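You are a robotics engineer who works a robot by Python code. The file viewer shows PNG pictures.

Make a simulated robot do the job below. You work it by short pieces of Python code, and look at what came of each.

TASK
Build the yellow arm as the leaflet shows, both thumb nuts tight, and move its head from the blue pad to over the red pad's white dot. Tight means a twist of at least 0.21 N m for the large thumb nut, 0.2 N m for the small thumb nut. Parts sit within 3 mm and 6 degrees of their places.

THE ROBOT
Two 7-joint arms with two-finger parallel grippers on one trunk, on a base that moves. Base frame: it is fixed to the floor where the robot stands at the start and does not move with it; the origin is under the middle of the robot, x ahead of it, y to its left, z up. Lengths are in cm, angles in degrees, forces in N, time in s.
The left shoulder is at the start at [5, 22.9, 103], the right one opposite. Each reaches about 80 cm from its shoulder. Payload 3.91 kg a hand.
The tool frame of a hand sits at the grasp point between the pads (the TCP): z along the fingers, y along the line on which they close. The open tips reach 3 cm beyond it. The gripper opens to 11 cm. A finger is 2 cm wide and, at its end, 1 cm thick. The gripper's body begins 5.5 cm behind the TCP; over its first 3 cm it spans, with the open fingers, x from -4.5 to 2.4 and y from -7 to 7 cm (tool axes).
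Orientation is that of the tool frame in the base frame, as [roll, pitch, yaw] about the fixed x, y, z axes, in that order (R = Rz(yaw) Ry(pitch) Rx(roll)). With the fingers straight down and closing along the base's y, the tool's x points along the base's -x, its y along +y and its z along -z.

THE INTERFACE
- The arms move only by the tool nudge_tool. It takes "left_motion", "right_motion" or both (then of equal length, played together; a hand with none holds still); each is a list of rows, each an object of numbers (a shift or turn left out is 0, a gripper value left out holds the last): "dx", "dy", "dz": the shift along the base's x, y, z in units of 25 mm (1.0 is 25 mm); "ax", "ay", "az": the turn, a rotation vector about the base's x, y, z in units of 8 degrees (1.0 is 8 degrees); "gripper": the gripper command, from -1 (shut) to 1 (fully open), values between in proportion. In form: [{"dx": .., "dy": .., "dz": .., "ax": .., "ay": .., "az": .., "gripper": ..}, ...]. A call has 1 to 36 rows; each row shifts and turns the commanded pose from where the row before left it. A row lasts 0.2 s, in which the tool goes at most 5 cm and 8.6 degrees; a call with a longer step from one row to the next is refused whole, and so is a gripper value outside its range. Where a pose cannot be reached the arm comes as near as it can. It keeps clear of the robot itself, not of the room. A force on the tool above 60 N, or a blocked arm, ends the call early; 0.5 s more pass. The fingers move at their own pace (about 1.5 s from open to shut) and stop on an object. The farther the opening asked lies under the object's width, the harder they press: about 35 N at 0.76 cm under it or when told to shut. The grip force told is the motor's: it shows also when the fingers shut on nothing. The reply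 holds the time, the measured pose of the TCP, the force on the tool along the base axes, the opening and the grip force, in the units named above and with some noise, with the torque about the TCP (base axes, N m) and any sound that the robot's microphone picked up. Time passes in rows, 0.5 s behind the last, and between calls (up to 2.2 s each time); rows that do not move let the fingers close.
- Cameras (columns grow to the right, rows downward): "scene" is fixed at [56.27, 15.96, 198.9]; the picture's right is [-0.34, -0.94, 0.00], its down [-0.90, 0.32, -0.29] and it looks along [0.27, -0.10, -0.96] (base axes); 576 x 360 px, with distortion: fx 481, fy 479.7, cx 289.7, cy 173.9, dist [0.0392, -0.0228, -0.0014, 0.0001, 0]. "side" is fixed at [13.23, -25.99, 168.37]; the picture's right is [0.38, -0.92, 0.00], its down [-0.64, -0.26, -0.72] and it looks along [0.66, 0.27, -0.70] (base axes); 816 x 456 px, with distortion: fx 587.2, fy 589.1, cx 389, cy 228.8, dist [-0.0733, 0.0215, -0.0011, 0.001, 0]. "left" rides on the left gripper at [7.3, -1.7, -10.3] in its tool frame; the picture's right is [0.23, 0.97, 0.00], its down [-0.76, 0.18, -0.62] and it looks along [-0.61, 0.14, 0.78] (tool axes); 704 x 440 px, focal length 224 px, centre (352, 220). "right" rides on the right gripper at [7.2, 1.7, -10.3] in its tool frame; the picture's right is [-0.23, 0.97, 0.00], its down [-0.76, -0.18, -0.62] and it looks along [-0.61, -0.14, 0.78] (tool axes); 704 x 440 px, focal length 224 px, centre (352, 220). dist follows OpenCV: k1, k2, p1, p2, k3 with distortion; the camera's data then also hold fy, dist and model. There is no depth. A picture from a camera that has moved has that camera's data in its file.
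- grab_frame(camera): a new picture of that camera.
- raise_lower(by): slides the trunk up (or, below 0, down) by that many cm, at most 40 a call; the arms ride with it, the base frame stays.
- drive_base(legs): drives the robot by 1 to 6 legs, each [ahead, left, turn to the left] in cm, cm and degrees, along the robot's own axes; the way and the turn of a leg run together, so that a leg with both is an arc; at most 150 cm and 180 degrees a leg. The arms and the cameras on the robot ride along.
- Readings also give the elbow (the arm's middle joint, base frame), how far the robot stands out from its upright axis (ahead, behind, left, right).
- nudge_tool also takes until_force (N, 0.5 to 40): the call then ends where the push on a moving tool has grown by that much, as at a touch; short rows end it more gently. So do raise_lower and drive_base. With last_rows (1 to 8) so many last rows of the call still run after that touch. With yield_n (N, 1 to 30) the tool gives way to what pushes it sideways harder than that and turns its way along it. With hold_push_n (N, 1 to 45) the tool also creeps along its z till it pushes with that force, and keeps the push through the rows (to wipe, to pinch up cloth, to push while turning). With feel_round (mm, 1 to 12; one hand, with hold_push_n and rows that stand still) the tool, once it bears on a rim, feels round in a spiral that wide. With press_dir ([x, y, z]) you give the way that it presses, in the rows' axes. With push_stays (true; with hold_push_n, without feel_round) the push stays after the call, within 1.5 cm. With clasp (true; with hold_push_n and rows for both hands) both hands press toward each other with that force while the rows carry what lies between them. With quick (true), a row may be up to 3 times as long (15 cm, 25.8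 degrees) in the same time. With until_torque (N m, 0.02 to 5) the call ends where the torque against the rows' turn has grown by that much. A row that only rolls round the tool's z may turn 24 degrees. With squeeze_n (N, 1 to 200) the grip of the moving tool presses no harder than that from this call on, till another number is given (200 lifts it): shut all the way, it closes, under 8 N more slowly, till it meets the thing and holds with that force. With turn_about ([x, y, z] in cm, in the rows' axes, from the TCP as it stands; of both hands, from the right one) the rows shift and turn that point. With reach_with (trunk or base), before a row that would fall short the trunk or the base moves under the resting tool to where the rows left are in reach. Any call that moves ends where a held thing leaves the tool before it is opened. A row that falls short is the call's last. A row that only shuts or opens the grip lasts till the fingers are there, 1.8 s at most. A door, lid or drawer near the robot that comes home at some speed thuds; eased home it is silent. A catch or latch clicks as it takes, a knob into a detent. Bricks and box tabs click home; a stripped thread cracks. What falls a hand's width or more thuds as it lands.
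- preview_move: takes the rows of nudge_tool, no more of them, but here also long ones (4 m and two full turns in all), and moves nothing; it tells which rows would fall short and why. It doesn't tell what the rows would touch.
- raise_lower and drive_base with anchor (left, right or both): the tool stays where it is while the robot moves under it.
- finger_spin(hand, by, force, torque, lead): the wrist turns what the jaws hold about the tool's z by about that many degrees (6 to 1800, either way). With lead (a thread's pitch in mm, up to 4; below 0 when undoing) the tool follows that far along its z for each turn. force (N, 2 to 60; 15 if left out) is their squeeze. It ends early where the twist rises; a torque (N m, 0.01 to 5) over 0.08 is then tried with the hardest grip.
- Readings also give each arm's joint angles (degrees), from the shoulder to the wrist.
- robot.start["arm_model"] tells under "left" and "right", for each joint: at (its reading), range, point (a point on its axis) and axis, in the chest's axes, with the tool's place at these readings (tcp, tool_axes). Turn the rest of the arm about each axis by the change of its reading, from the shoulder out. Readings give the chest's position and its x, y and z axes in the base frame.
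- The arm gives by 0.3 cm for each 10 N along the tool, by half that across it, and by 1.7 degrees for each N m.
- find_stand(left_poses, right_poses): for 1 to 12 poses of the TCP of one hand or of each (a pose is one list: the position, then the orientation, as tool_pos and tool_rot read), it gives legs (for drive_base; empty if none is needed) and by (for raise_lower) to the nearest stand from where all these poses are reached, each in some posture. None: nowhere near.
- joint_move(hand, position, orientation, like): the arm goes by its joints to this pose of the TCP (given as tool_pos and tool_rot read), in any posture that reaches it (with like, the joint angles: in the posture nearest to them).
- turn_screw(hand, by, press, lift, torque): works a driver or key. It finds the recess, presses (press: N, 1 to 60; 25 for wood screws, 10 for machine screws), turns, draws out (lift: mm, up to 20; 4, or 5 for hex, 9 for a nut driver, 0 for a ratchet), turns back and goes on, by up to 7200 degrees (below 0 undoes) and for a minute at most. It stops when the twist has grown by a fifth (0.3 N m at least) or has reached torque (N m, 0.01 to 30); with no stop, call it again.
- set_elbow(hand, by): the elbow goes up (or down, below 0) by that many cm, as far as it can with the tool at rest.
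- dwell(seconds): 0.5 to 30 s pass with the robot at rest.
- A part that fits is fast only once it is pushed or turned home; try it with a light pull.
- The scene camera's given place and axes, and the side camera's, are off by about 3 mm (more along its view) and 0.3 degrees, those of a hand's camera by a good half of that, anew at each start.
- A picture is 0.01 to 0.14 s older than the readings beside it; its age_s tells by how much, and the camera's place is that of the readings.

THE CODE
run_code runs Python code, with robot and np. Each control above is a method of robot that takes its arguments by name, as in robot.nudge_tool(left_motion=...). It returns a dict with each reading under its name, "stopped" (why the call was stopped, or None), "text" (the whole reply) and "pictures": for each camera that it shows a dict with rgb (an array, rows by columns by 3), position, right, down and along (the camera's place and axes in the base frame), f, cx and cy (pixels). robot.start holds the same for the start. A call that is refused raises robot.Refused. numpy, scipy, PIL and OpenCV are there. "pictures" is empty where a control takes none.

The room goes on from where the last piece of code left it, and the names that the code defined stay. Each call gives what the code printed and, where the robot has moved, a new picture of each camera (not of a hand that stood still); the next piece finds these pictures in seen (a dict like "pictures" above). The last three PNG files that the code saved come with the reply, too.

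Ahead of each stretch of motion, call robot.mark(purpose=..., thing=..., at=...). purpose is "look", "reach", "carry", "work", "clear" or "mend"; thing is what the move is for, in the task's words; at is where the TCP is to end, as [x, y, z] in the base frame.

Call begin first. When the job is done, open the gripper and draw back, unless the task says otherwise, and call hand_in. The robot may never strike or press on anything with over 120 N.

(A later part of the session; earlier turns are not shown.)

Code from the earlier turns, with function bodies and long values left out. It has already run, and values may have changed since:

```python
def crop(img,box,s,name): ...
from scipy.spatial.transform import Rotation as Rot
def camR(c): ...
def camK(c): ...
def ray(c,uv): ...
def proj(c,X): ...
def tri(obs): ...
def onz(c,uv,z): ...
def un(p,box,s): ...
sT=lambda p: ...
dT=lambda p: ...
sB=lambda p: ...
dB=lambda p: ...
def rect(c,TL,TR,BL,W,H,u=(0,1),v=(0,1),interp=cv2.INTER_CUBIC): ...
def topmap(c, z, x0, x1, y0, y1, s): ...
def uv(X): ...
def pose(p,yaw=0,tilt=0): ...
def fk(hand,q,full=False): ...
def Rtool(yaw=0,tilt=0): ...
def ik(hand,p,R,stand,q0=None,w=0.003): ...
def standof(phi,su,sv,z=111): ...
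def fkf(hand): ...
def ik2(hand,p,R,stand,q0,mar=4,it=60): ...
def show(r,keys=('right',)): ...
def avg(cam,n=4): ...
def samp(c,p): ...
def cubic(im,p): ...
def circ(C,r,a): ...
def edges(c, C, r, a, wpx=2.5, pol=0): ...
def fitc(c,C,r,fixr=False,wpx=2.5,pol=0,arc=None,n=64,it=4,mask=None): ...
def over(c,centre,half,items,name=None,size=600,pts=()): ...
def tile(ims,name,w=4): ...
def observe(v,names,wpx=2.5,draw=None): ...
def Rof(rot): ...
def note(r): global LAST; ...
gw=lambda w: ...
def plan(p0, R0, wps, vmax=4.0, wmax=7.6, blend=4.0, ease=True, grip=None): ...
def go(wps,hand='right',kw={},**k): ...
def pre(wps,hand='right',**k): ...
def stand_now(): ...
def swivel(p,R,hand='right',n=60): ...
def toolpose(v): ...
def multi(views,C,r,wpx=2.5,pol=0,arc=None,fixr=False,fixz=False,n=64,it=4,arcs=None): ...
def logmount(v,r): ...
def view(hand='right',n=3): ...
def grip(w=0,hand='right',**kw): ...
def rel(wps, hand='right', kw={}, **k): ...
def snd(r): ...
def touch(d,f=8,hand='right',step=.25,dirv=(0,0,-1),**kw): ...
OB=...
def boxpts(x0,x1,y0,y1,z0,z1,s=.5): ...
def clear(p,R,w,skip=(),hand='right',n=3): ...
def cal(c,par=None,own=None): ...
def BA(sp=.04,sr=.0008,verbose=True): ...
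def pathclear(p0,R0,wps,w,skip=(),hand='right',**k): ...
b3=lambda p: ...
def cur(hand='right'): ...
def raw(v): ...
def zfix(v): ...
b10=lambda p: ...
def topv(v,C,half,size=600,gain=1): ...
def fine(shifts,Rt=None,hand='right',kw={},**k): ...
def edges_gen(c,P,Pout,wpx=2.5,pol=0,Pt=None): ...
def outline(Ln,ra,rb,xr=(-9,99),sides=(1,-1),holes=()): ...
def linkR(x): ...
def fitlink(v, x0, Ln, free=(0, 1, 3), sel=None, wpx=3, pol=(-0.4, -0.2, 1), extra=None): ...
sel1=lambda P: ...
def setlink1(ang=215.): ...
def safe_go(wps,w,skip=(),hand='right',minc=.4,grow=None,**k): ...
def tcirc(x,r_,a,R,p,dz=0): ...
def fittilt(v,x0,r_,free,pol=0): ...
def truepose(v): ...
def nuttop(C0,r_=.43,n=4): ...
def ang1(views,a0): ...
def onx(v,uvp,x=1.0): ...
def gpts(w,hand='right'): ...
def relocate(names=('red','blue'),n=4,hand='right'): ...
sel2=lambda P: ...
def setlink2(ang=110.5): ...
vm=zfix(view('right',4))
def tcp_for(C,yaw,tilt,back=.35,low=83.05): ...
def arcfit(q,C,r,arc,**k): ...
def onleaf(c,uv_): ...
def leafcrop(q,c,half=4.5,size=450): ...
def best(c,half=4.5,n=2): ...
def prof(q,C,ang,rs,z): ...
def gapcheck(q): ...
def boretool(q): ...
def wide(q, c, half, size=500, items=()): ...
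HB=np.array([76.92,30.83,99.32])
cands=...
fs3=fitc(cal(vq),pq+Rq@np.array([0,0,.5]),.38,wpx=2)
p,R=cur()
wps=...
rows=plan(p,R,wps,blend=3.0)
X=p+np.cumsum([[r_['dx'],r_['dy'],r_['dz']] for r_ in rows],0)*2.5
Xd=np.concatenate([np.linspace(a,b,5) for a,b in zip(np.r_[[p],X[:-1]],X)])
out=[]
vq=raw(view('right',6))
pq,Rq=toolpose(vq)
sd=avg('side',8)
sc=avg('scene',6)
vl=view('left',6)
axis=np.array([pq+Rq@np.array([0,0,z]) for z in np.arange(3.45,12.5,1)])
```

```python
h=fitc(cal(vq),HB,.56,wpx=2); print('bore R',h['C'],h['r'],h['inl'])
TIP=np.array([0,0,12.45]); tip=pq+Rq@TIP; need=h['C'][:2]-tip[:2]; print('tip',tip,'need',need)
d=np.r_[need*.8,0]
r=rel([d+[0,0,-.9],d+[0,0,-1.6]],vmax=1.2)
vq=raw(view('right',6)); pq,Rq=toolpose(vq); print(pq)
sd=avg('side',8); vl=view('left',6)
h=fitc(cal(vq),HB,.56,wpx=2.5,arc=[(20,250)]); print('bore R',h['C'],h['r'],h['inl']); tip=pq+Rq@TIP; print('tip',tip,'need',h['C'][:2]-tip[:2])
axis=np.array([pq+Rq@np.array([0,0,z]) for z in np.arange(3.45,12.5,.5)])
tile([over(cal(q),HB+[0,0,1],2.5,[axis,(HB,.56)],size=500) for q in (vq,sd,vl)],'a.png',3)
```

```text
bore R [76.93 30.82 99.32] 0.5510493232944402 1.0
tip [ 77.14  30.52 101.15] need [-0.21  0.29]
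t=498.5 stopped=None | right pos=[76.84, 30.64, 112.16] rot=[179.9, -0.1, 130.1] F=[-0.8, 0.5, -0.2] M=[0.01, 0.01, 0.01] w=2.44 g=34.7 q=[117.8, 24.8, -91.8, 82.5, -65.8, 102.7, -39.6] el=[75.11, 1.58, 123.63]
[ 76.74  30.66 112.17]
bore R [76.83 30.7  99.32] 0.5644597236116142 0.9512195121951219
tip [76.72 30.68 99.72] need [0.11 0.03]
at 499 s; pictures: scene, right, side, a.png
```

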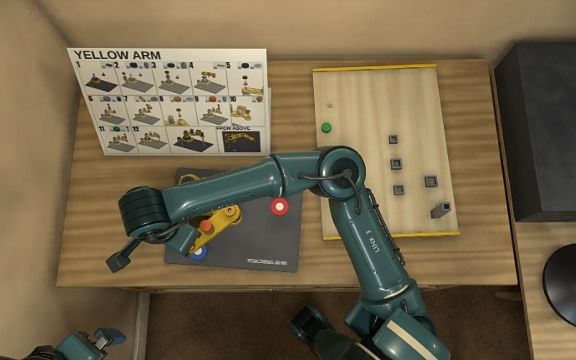

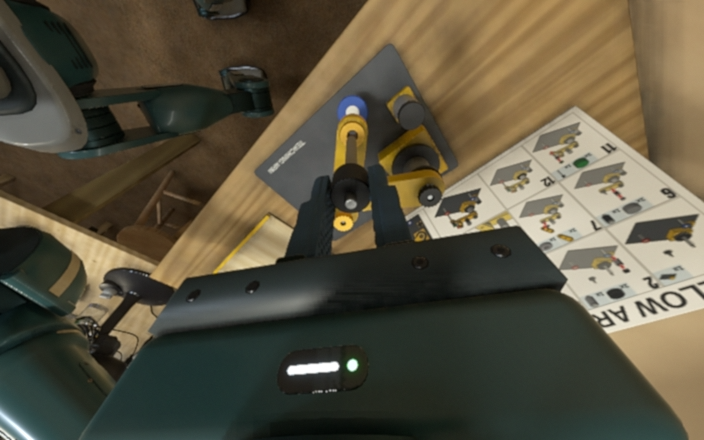

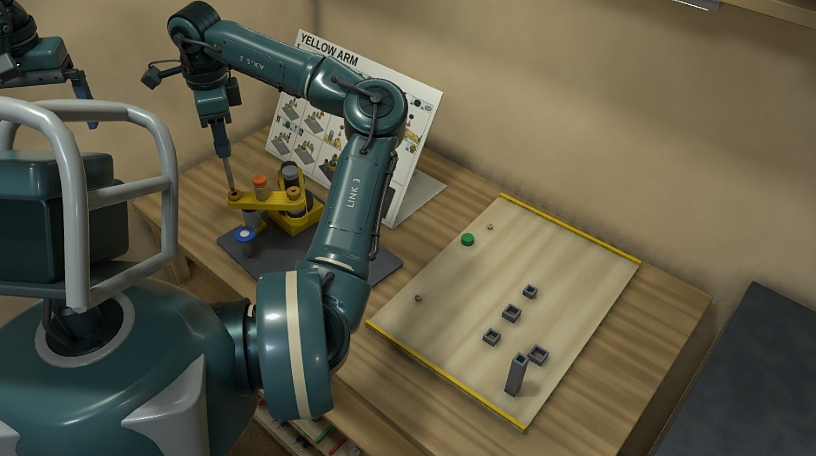

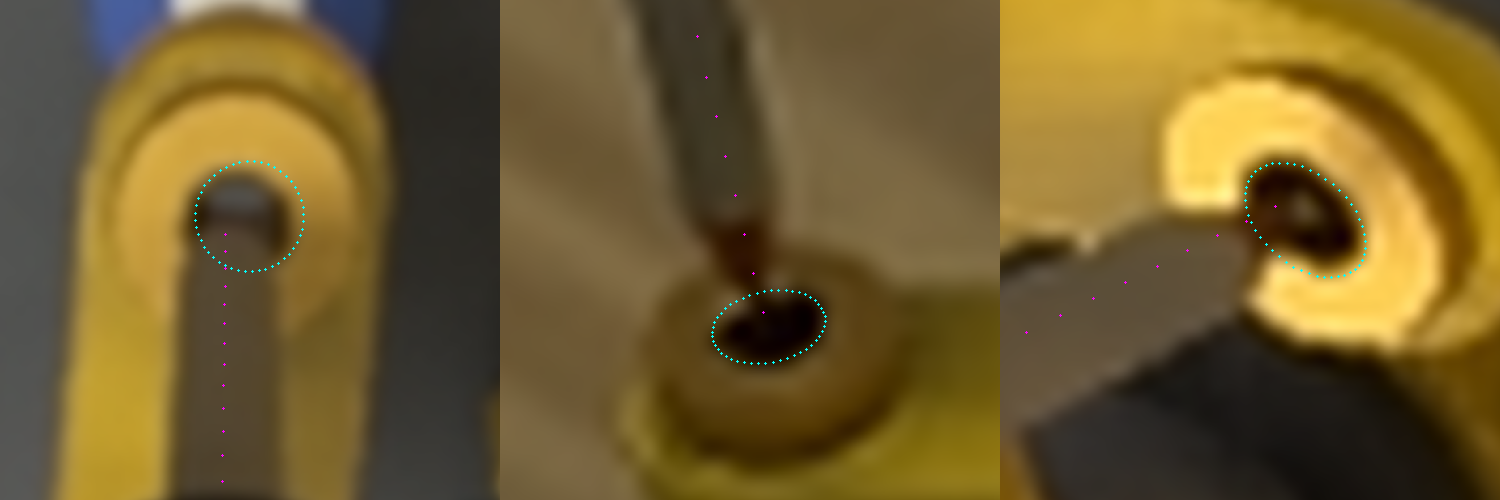

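```python
rows=[dict(dx=.06/2.5,dy=.0/2.5,dz=-.25/2.5)]+[dict(dz=-.3/2.5)]*6+[dict(dz=-.5/2.5)]*13+[dict(dz=-.2/2.5)]*9
print(sum(r_['dz'] for r_ in rows)*2.5, robot.preview_move(right_motion=rows)['text'])
r=note(robot.nudge_tool(right_motion=rows,until_force=7)); show(r); snd(r)
vq=raw(view('right',6)); pq,Rq=toolpose(vq); print(pq)
fs3=fitc(cal(vq),pq+Rq@np.array([0,0,.5]),.38,wpx=2); print('stud in tool',Rq.T@(fs3['C']-pq),fs3['inl'])
sd=avg('side',8); vl=view('left',6)
tile([over(cal(q),HB+[0,0,.5],3,[],size=500) for q in (vq,sd,vl)]+[over(cal(q),HB-[0,0,5],7,[],size=500) for q in (vq,sd,vl)],'a.png',3)
```

```text
-10.350000000000001 every row is in reach
t=504.6 stopped=stopped in row 28 (right hand): the force on the tool changed by as much as was asked; the commanded pose now lies on the row's line, as far along as the tool got | right pos=[76.89, 30.82, 102.73] rot=[179.9, -0.1, 130.1] F=[0.5, 0.7, 0.5] M=[-0.02, -0.03, 0.01] w=2.44 g=35.2 q=[110.4, 27.9, -96.6, 91.9, -71.9, 92.5, -36.4] el=[76.75, 1.01, 119.6]
   >> stopped in row 28 (right hand): the force on the tool changed by as much as was asked; the commanded pose now lies on the row's line, as far along as the tool got
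[ 76.94  30.86 102.75]
stud in tool [-0.03  0.01  0.5 ] 1.0
at 505 s; pictures: scene, right, side, a.png
```

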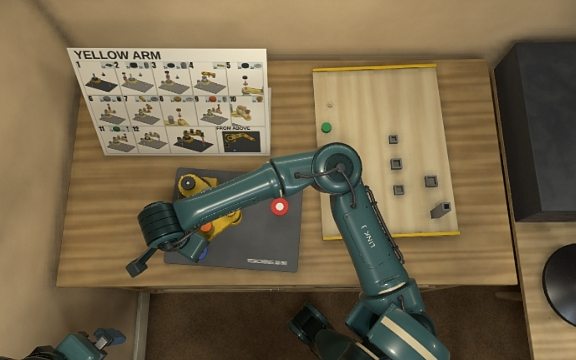

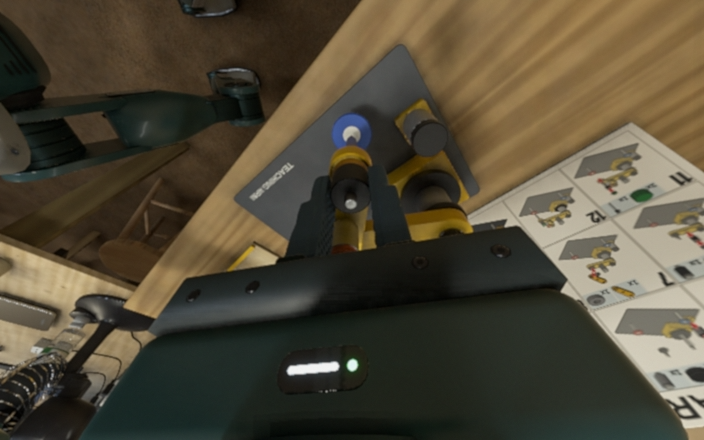

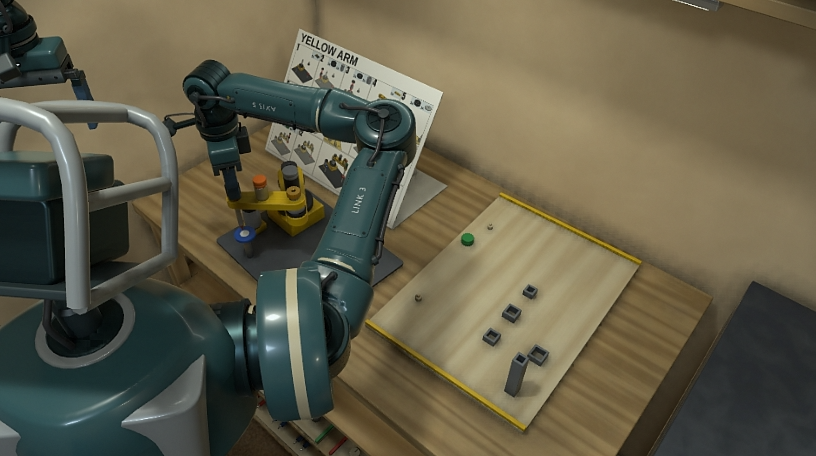

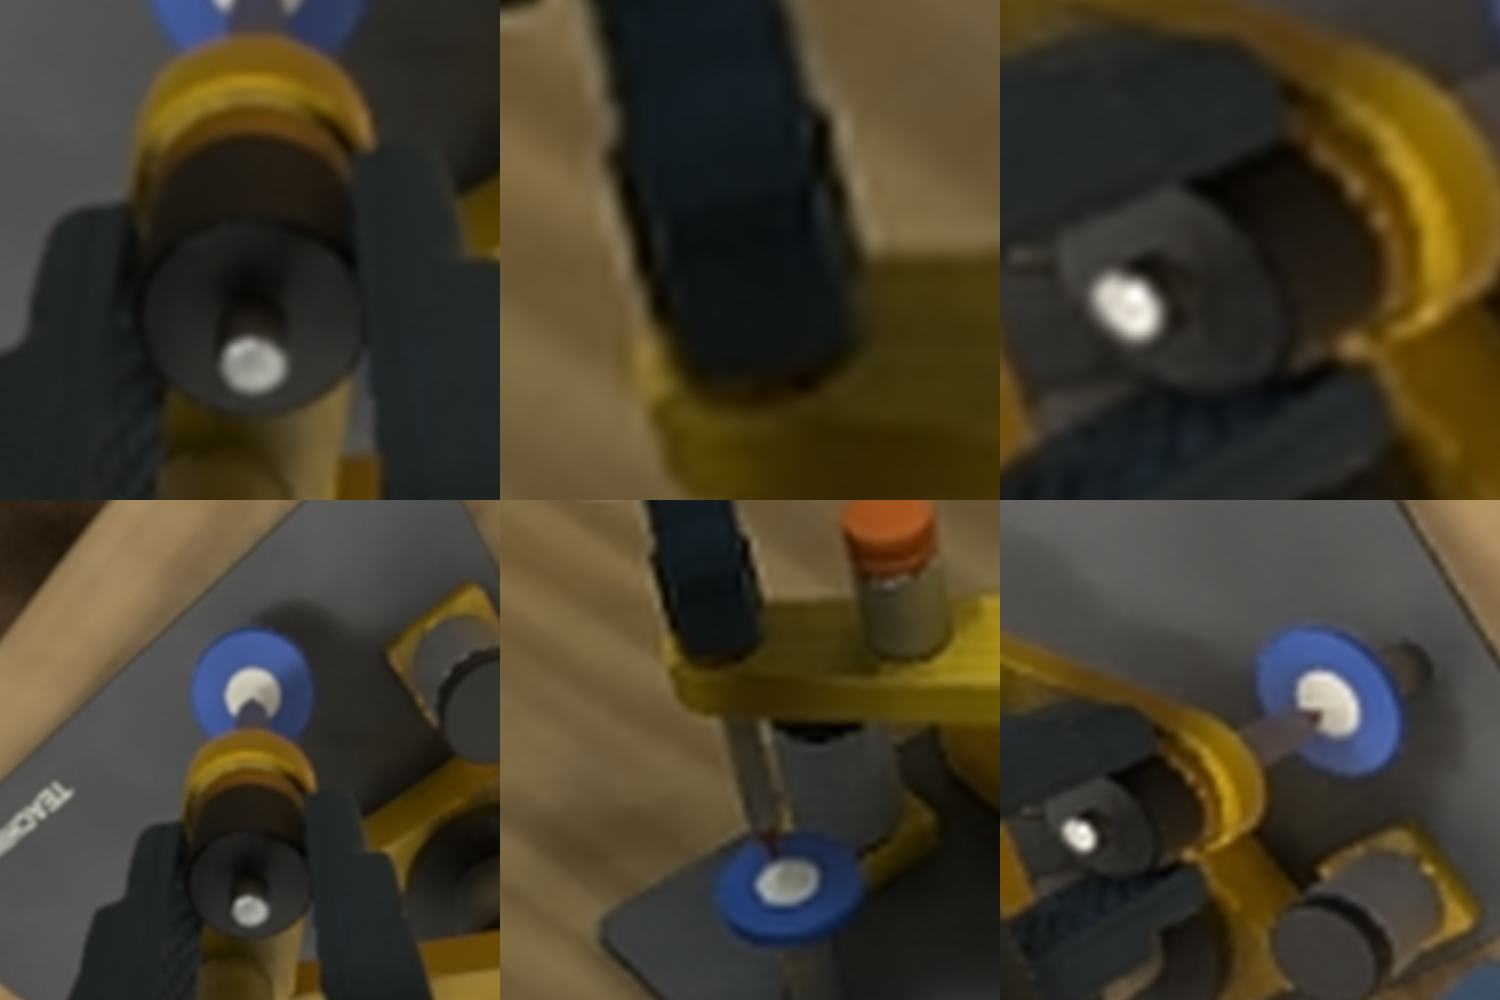

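```python
r=touch(1.3,14,step=.13)
vq=raw(view('right',6)); pq,Rq=toolpose(vq); print(pq)
fs3=fitc(cal(vq),pq+Rq@np.array([0,0,.5]),.38,wpx=2); print('stud in tool',Rq.T@(fs3['C']-pq),fs3['inl'],fs3['C'])
sd=avg('side',8); sc=avg('scene',8)
G=np.array([97.15,-8.68,84.05])
Cg,rg_,med=multi([sd,sc,vm],G,1.3,arcs=[[(-80,80)],[(-120,50)],[(-20,140)]]); print(Cg,rg_,med)
tile([over(cal(q),G-[0,0,.5],2.5,[],size=450) for q in (sd,sc,vm)]+[over(cal(q),G-[0,0,.5],2.5,[(Cg,rg_),(np.r_[Cg[:2],82.86],rg_)],size=450) for q in (sd,sc,vm)],'a.png',3)
```

```text
t=506.6 stopped=stopped in row 7 (right hand): the force on the tool changed by as much as was asked; the commanded pose now lies on the row's line, as far along as the tool got | right pos=[76.89, 30.87, 102.72] rot=[179.9, -0.1, 130.1] F=[-0.2, 0.3, 0.9] M=[-0.05, -0.04, -0.01] w=2.44 g=34.9 q=[110.3, 27.8, -96.4, 91.8, -72.0, 92.5, -36.4] el=[76.96, 0.92, 119.89]
   >> stopped in row 7 (right hand): the force on the tool changed by as much as was asked; the commanded pose now lies on the row's line, as far along as the tool got
[ 76.93  30.9  102.74]
stud in tool [-0.02  0.01  0.5 ] 1.0 [ 76.96  30.89 102.24]
[97.09 -8.65 84.14] 1.3313980838129127 0.10837527569834918
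at 507 s; pictures: scene, side, a.png
```

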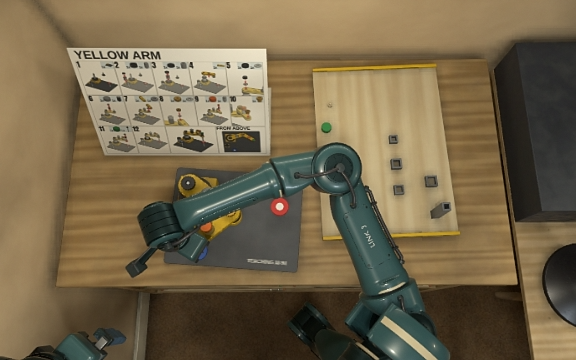

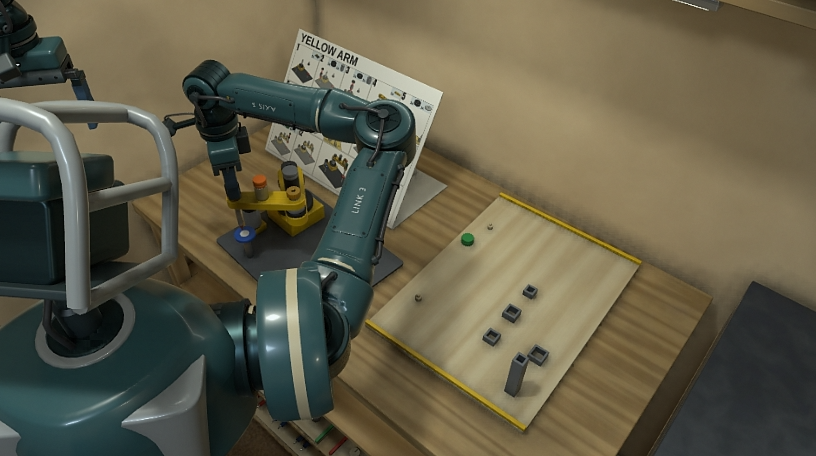

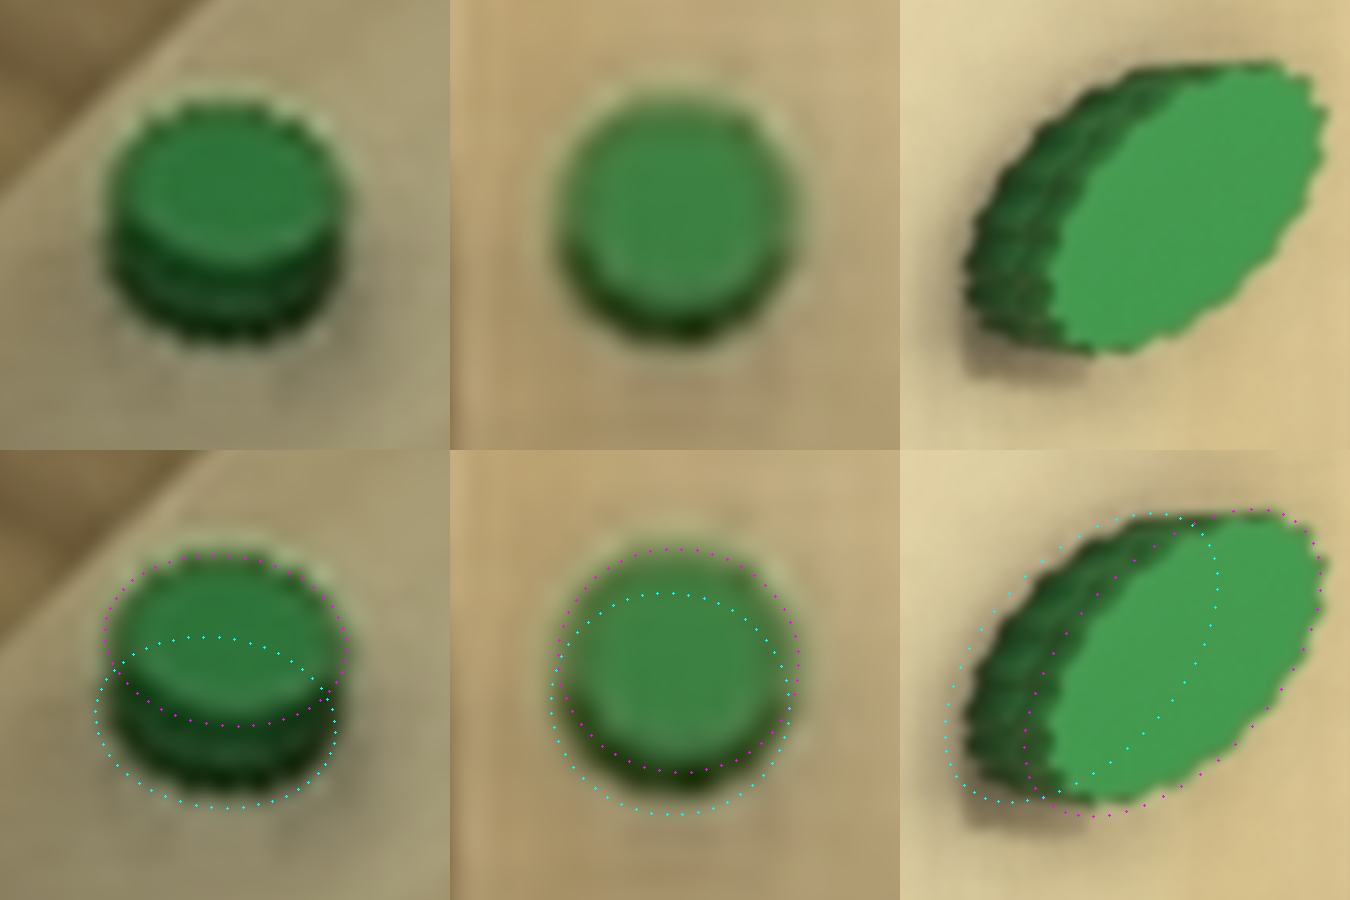

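```python
robot.mark(purpose='clear',thing='pin',at=[76.9,30.9,107])
r=grip(4.3); snd(r)
vrelp=raw(view('right',4)); vlp=view('left',4)
OB['Apin']=(76.95,30.88,1.28,101.5); OB['Apinstud']=(76.95,30.88,.4,102.3)
robot.mark(purpose='reach',thing='green cap',at=[97.15,-8.68,86.1])
p,R=cur()
wps=[(p+[0,0,5],R),(np.array([81,17,107]),None),(np.r_[G[:2],95],Rtool(-45)),(np.r_[G[:2],90.2],None)]
r=safe_go(wps,4.3,skip=(),minc=.3,blend=2.0)
vgc=zfix(view('right',4)); p,R=toolpose(vgc); print(p)
for z in (84.0,84.1,84.2):
    f=fitc(cal(vgc),np.r_[G[:2],z],1.22,wpx=3); print(z,f['C'],f['r'],f['inl'])
b=fitc(cal(vgc),np.r_[G[:2],82.86],1.22,wpx=2,arc=[(60,210)]); print('bottom',b['C'],b['r'],b['inl'])
sd=avg('side',8); sc=avg('scene',8); vl=view('left',4)
ST,rs,med=multi([sd,sc,vl],[76.95,30.88,102.24],.36); print('stud',ST,rs,med)
tile([over(cal(vgc),G-[0,0,.5],2.5,[(f['C'],f['r']),(b['C'],b['r'])],size=450)]+[over(cal(q),ST-[0,0,1.5],3,[(ST,rs)],size=450) for q in (sd,vl)],'a.png',3)
```

```text
t=507.4 stopped=None | right pos=[76.87, 30.92, 102.56] rot=[179.9, -0.1, 130.1] F=[0.7, -0.1, 0.7] M=[-0.02, 0.01, 0.01] w=4.35 g=0.1 q=[110.2, 27.9, -96.5, 91.9, -72.1, 92.4, -36.4] el=[76.96, 0.92, 119.89]
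[(0.9, 'finger', 'Apin', 0), (0.9, 'finger', 'Apin', 0)] every row is in reach
t=510.9 stopped=None | right pos=[97.09, -8.74, 90.13] rot=[-179.6, -0.1, 134.8] F=[-0.2, 0.5, -0.7] M=[0.0, -0.03, 0.03] w=4.35 g=0.1 q=[98.1, 76.2, -102.2, 77.4, -87.1, 86.4, -103.5] el=[70.33, -22.85, 111.14]
[97.06 -8.58 90.1 ]
84.0 [97.24 -8.56 84.  ] 1.2466495764542207 0.71875
84.1 [97.22 -8.52 84.1 ] 1.2391538541645783 0.71875
84.2 [97.19 -8.48 84.2 ] 1.2316542787061444 0.71875
bottom [97.26 -8.57 82.86] 1.2868623208897423 0.9629629629629629
stud [ 76.83  30.83 102.23] 0.3274503130210241 0.13610650711343192
at 511 s; pictures: scene, right, side, a.png
```

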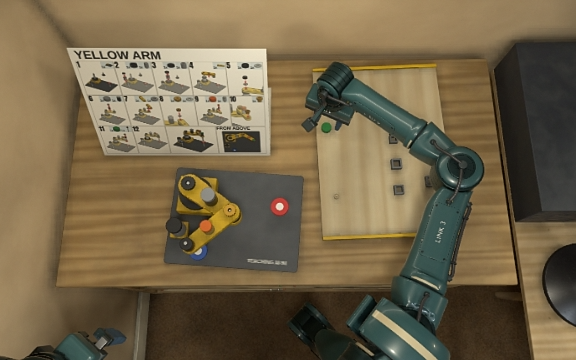

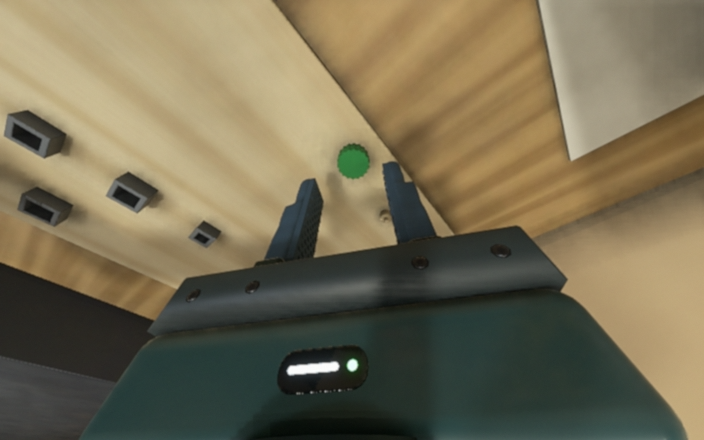

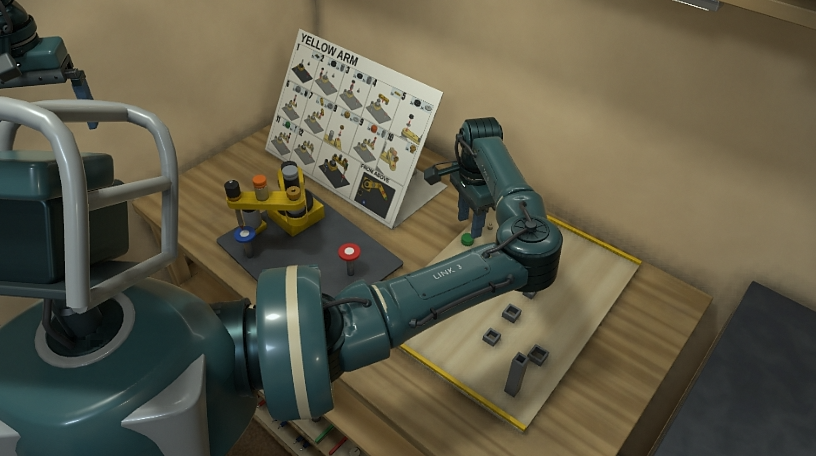

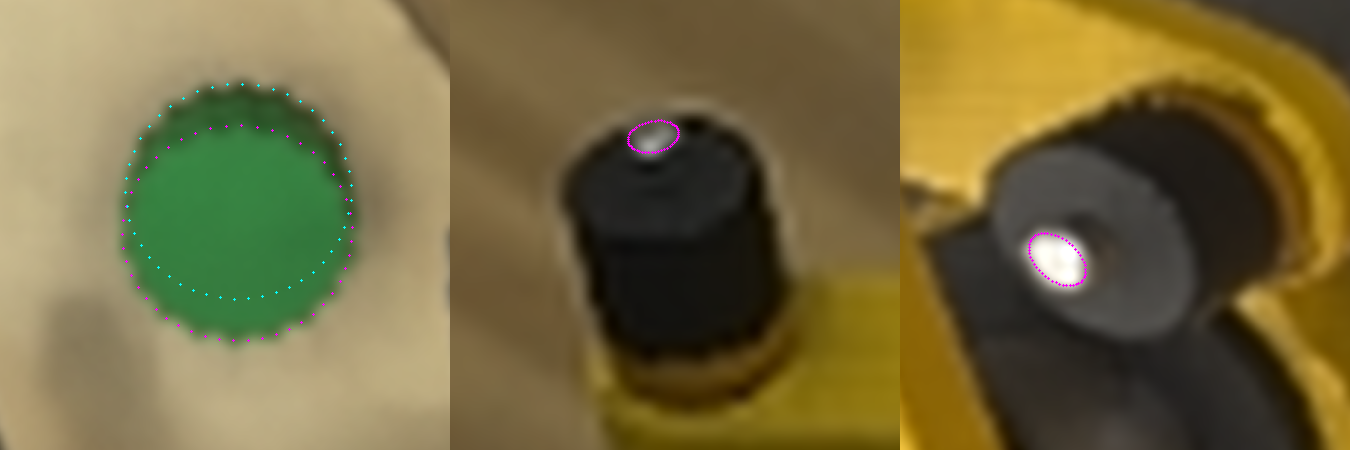

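```python
r=rel([[0.11,0.03,-1.8],[0.11,0.03,-3.93]],vmax=2.2)
vgc2=zfix(view('right',4)); p,R=toolpose(vgc2); print(p)
f=fitc(cal(vgc2),[97.23,-8.54,84.06],1.24,wpx=3); print(f['C'],f['r'],f['inl'],R.T@(f['C']-p))
b=fitc(cal(vgc2),np.r_[f['C'][:2],82.86],1.24,wpx=2,arc=[(60,210)]); print('bottom',b['C'],b['r'],b['inl'],R.T@(b['C']-p))
over(cal(vgc2),G-[0,0,.5],3,[(f['C'],f['r']),(b['C'],b['r'])],'a.png',size=500)
```

```text
t=512.0 stopped=None | right pos=[97.11, -8.69, 86.37] rot=[-179.6, -0.1, 134.8] F=[-0.1, -0.3, 0.0] M=[-0.04, 0.01, -0.04] w=4.35 g=0.0 q=[93.2, 75.2, -103.3, 76.2, -86.7, 80.6, -103.8] el=[70.69, -22.12, 110.43]
[97.04 -8.68 86.33]
[97.07 -8.73 84.06] 1.2547147871164546 0.671875 [-0.07 -0.    2.27]
bottom [97.1  -8.78 82.86] 1.305878708663542 0.7777777777777778 [-0.12 -0.01  3.47]
at 512 s; pictures: scene, right, side, a.png
```

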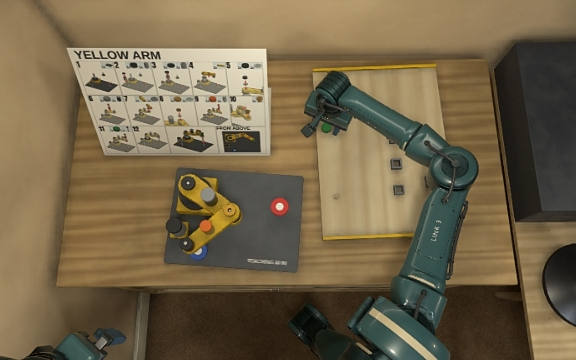

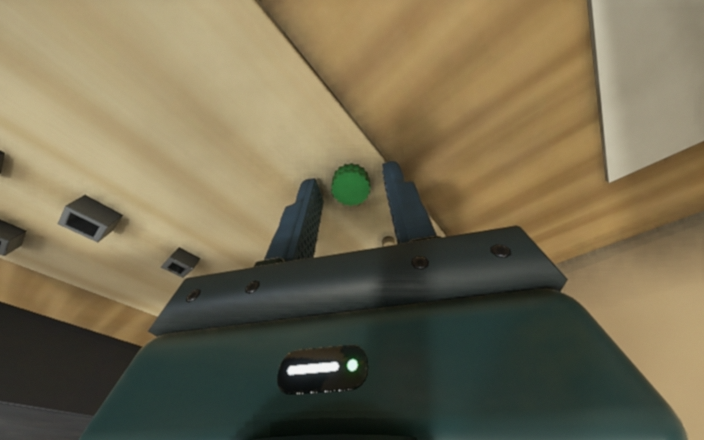

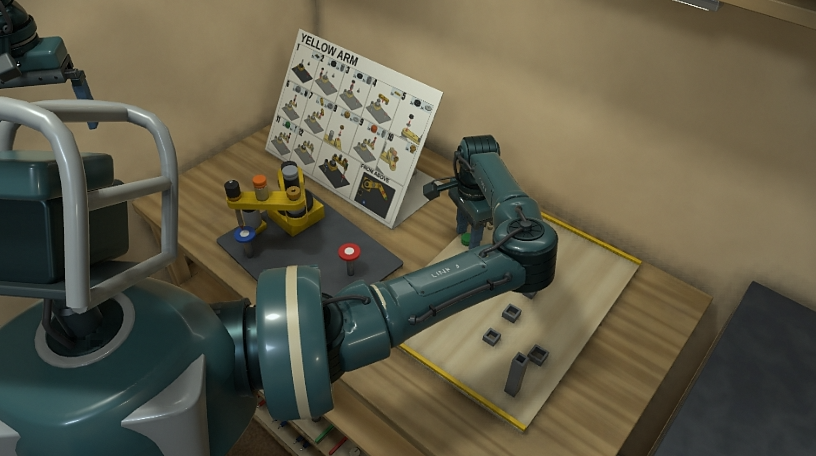

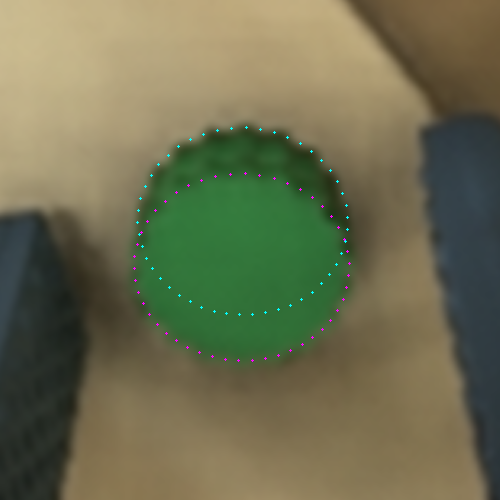

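```python
r=grip(0); snd(r)
assert 2.2<r['right_width']<2.7
vg=zfix(view('right',4)); p,R=toolpose(vg); RG=R.copy(); print(p)
f=fitc(cal(vg),[p[0],p[1],p[2]-2.22],1.24,wpx=2); GT=R.T@(f['C']-p); print('top in tool',GT,f['r'],f['inl'])
OB.pop('green')
robot.mark(purpose='carry',thing='green cap',at=[76.9,30.85,104.9])
p,R=cur()
wps=[(p+[0,0,5],R),(np.array([80,12,106]),None),(np.array([75.8,24,108.8]),None),(np.array([76.88,30.85,108.0]),RG)]
r=safe_go(wps,2.5,skip=(),minc=.5)
vq=raw(view('right',6)); pq,Rq=toolpose(vq); print(pq,Rot.from_matrix(Rq).as_euler('xyz',degrees=True))
sd=avg('side',8); vl=view('left',6)
f=fitc(cal(vq),pq+Rq@GT,1.24,wpx=2); print('top in tool',Rq.T@(f['C']-pq),f['r'],f['inl'])
s=fitc(cal(vq),[76.9,30.85,102.24],.37,wpx=3); print('stud R',s['C'],s['r'],s['inl'])
cb=pq+Rq@(GT+[0,0,1.2]); print('cap bottom',cb,'need',s['C'][:2]-cb[:2])
tile([over(cal(q),cb-[0,0,1],3.5,[(cb,1.24),(cb+[0,0,1.2],1.24),(s['C'],.37)],size=500) for q in (vq,sd,vl)],'a.png',3)
```

```text
t=512.8 stopped=None | right pos=[97.16, -8.73, 86.38] rot=[-179.7, -0.1, 135.1] F=[0.5, 0.4, -0.4] M=[0.02, -0.01, -0.03] w=2.51 g=35.1 q=[93.2, 75.2, -103.3, 76.1, -86.7, 80.6, -104.2] el=[70.78, -22.07, 110.17]
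[97.18 -8.77 86.35]
top in tool [ 0.07 -0.01  2.22] 1.255449803680388 0.59375
[(2.6, 'finger', 'Amot2', 12), (2.6, 'finger', 'Amot2', 13)] every row is in reach
t=516.5 stopped=None | right pos=[76.9, 31.01, 108.1] rot=[-179.9, 0.2, 135.0] F=[0.2, 0.2, -0.5] M=[0.02, 0.0, -0.03] w=2.51 g=35.2 q=[114.5, 25.8, -93.4, 86.5, -68.3, 98.8, -43.0] el=[75.9, 1.52, 121.72]
[ 76.91  30.96 108.15] [-179.77    0.25  135.01]
top in tool [ 0.04 -0.01  2.22] 1.2481739606700994 0.625
stud R [ 76.9   30.73 102.24] 0.42441264192250044 0.5
cap bottom [ 76.85  30.98 104.73] need [ 0.04 -0.25]
at 516 s; pictures: scene, right, side, a.png
```

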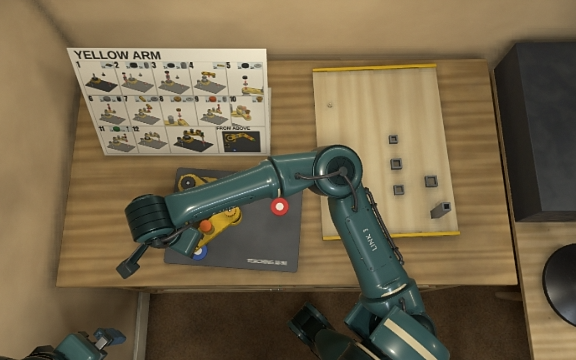

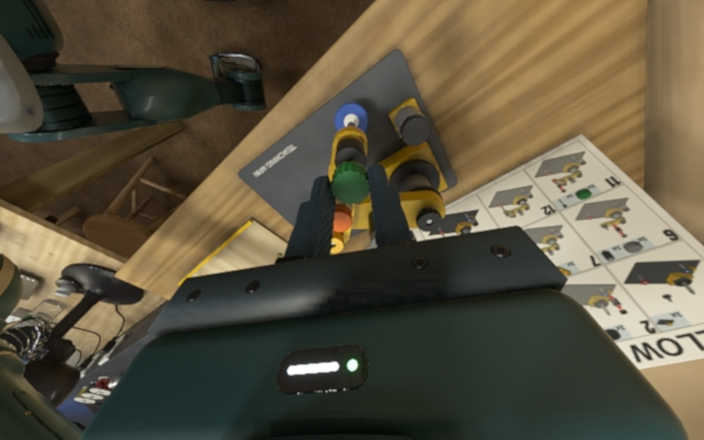

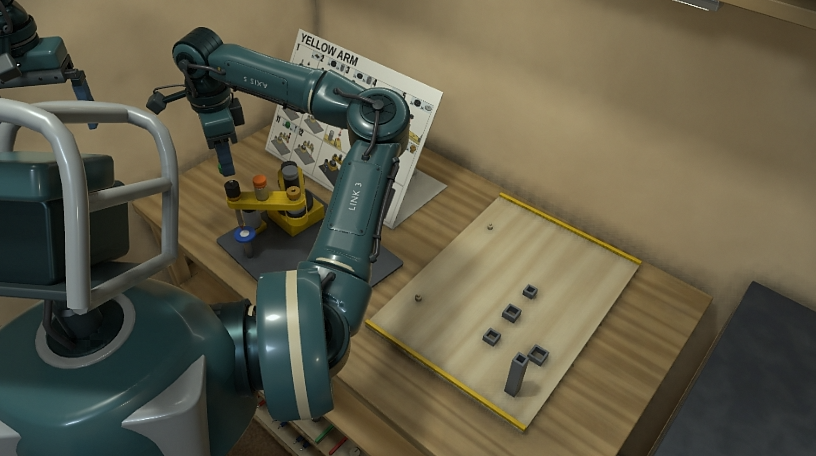

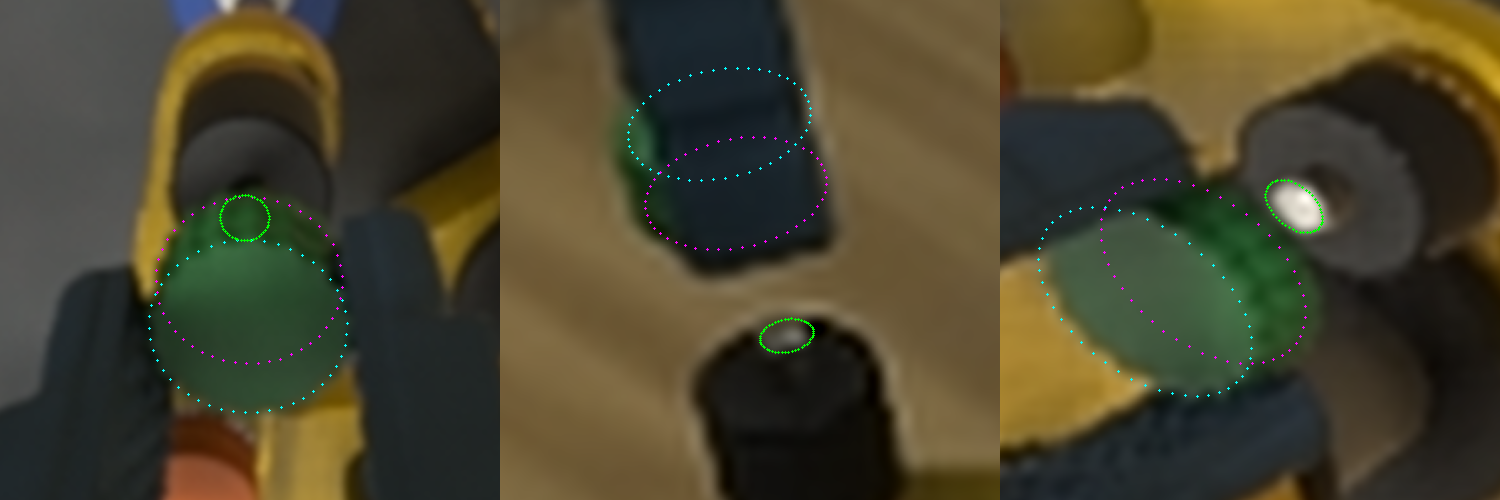

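```python
def capneed(vq,vl,sd):
    pq,Rq=toolpose(vq); cb=pq+Rq@(GT+[0,0,1.2])
    k=fitc(cal(vq),[76.98,30.85,101.5],1.27,wpx=3,arc=[(50,215)],fixr=True); kb=fitc(cal(vq),np.r_[k['C'][:2],99.38],1.29,wpx=2,arc=[(70,200)],fixr=True)
    print('R: knob top',k['C'],round(k['inl'],2),'knob bottom',kb['C'],round(kb['inl'],2),'cap bottom',cb,'need',k['C'][:2]-cb[:2],kb['C'][:2]-cb[:2])
    kl=fitc(cal(vl),[76.83,30.85,101.5],1.27,wpx=2,arc=[(50,230)]); cl=fitc(cal(vl),cb+[-.1,.05,1.2],1.24,wpx=2,fixr=True,arc=[(100,200),(290,380)])
    print('L: knob',kl['C'],round(kl['r'],2),round(kl['inl'],2),'cap',cl['C'],round(cl['inl'],2),'need',kl['C'][:2]-cl['C'][:2])
    tile([over(cal(vq),cb-[0,0,1],3,[(cb,1.24),(k['C'],1.27),(kb['C'],1.29)],size=500),over(cal(vl),cb-[0,0,.5],3,[(cl['C'],1.24),(kl['C'],kl['r'])],size=500),over(cal(sd),cb-[0,0,.5],3,[],size=500)],'a.png',3)
    return k,kb,cb
GT=np.array([.045,-.01,2.22])
# the same fit in the view taken at release, where the stud was seen too
pq_,Rq_=toolpose(vrelp); s_=fitc(cal(vrelp),[76.96,30.89,102.24],.38,wpx=3); k_=fitc(cal(vrelp),np.r_[s_['C'][:2],101.5],1.27,wpx=2,arc=[(50,215)],fixr=True); kb_=fitc(cal(vrelp),np.r_[s_['C'][:2],99.38],1.29,wpx=2,arc=[(70,200)],fixr=True); print('ref',s_['C'],k_['C']-s_['C'],kb_['C']-s_['C'])
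k,kb,cb=capneed(vq,vl,sd)
```

```text
ref [ 76.9   30.93 102.24] [ 0.01 -0.04 -0.74] [ 0.01  0.   -2.86]
R: knob top [ 76.94  30.74 101.5 ] 0.77 knob bottom [76.94 30.75 99.38] 0.79 cap bottom [ 76.87  30.97 104.73] need [ 0.07 -0.23] [ 0.07 -0.22]
L: knob [ 76.8   30.75 101.5 ] 1.27 0.84 cap [ 76.76  31.03 105.93] 0.97 need [ 0.04 -0.29]
at 516 s; pictures: a.png
```

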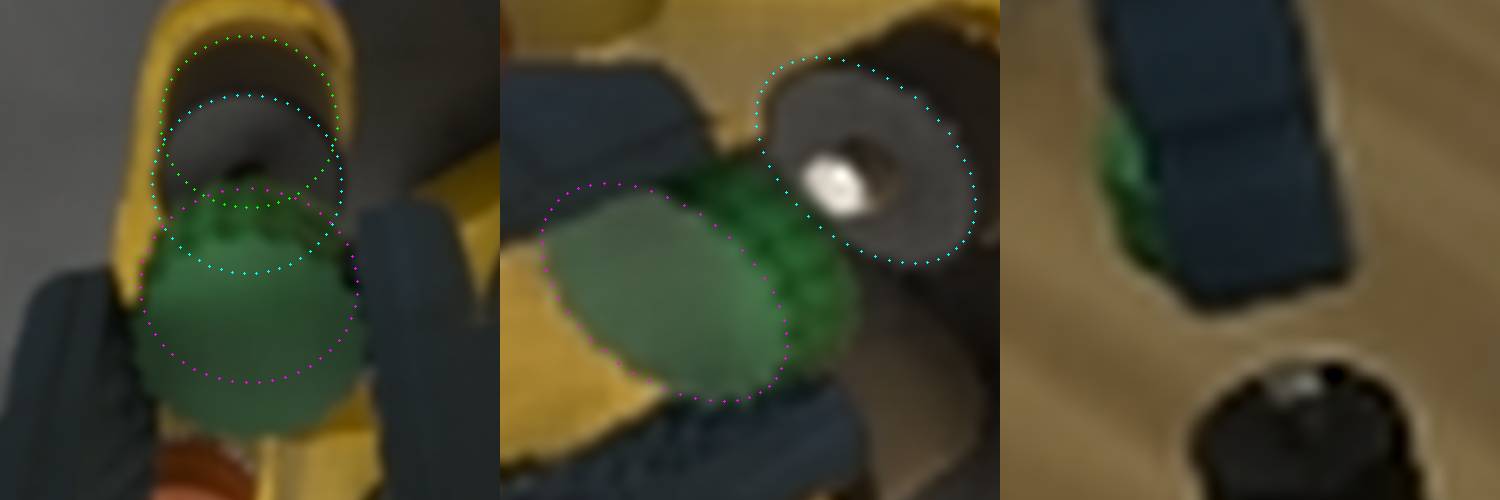

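```python
r=rel([[0.045,-0.19,-1.1],[0.045,-0.19,-2.0]],vmax=1.5)
vq=raw(view('right',6)); sd=avg('side',8); vl=view('left',6)
k,kb,cb=capneed(vq,vl,sd)
```

```text
t=517.4 stopped=None | right pos=[77.01, 30.88, 105.98] rot=[-179.8, 0.2, 135.0] F=[0.4, -0.8, 0.7] M=[0.0, 0.0, 0.03] w=2.51 g=35.2 q=[112.7, 26.9, -94.2, 88.5, -69.9, 96.9, -42.6] el=[76.58, 1.24, 120.81]
R: knob top [ 76.9   31.04 101.5 ] 0.83 knob bottom [76.88 31.   99.38] 0.79 cap bottom [ 77.05  30.94 102.62] need [-0.16  0.1 ] [-0.17  0.07]
L: knob [ 76.72  30.84 101.5 ] 1.27 0.75 cap [ 77.06  30.76 103.82] 0.91 need [-0.34  0.08]
at 517 s; pictures: scene, right, side, a.png
```

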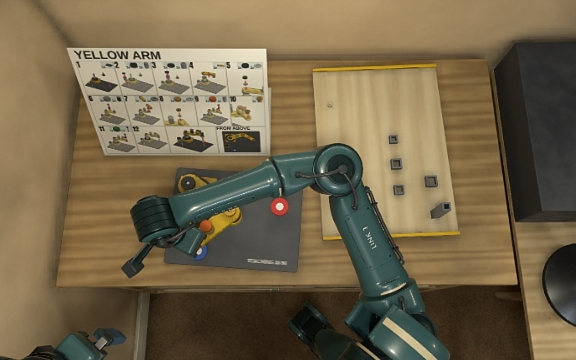

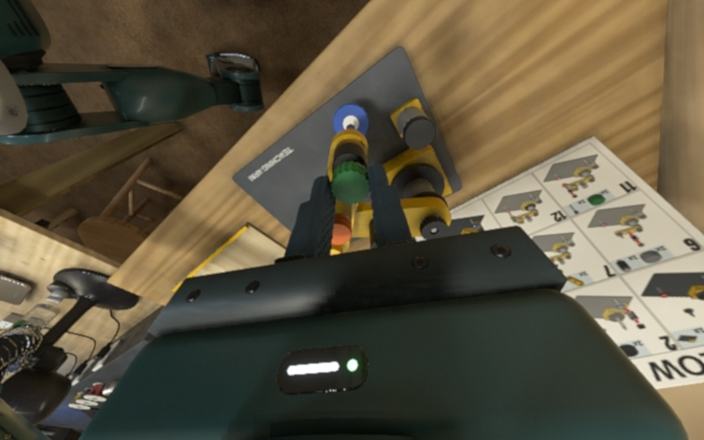

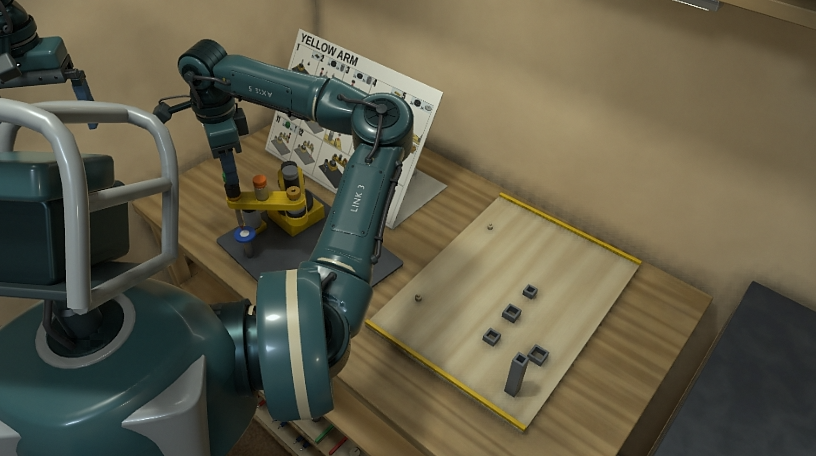

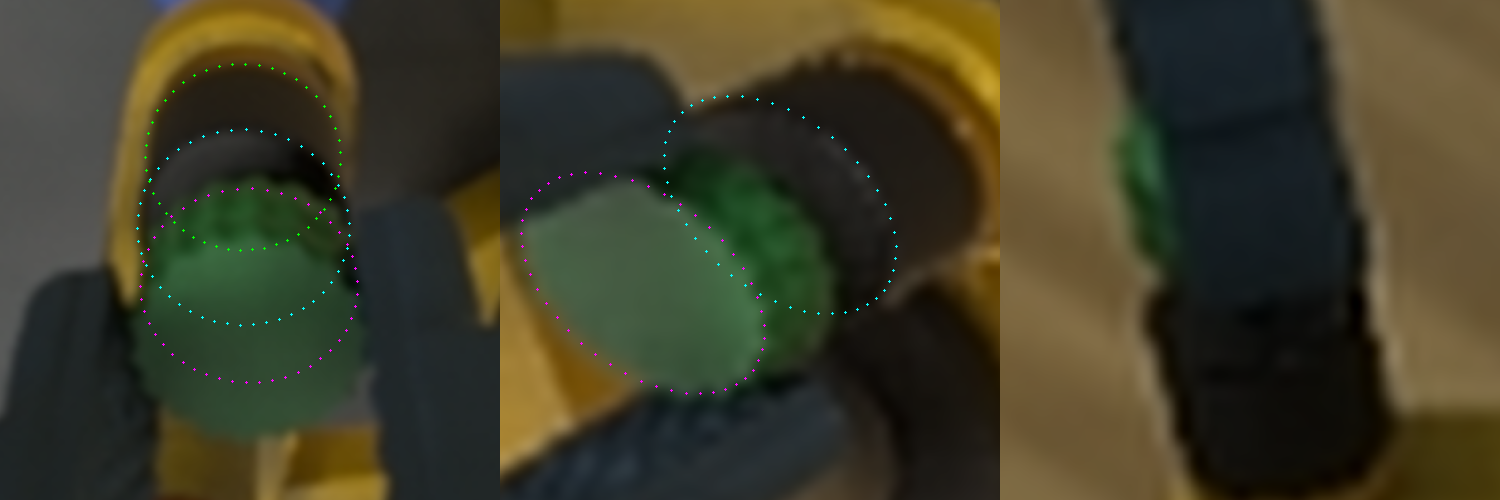

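```python
rows=[dict(dx=-.05/2.5,dy=.005/2.5,dz=-.1/2.5)]+[dict(dz=-.14/2.5)]*14
r=note(robot.nudge_tool(right_motion=rows,until_force=10)); show(r); snd(r)
vq=raw(view('right',6)); sd=avg('side',8); vl=view('left',6); pq,Rq=toolpose(vq)
cb=pq+Rq@(GT+[0,0,1.2]); print('cap bottom',cb)
f=fitc(cal(vq),pq+Rq@GT,1.24,wpx=2); print('top in tool',Rq.T@(f['C']-pq),f['r'],f['inl'])
tile([over(cal(q),cb-[0,0,.5],3,[],size=500) for q in (vq,vl,sd)],'a.png',3)
```

```text
t=520.4 stopped=stopped in row 13 (right hand): the force on the tool changed by as much as was asked; the commanded pose now lies on the row's line, as far along as the tool got | right pos=[76.93, 30.81, 105.01] rot=[-179.9, 0.2, 135.0] F=[0.4, -0.3, 0.4] M=[-0.01, -0.01, 0.01] w=2.51 g=34.6 q=[111.7, 27.2, -94.5, 89.8, -70.7, 95.8, -41.9] el=[76.64, 1.14, 120.23]
   >> heard: snap
   >> stopped in row 13 (right hand): the force on the tool changed by as much as was asked; the commanded pose now lies on the row's line, as far along as the tool got
cap bottom [ 76.97  30.71 101.62]
top in tool [ 0.04 -0.01  2.22] 1.2444491012216679 0.734375
at 520 s; pictures: scene, right, side, a.png
```

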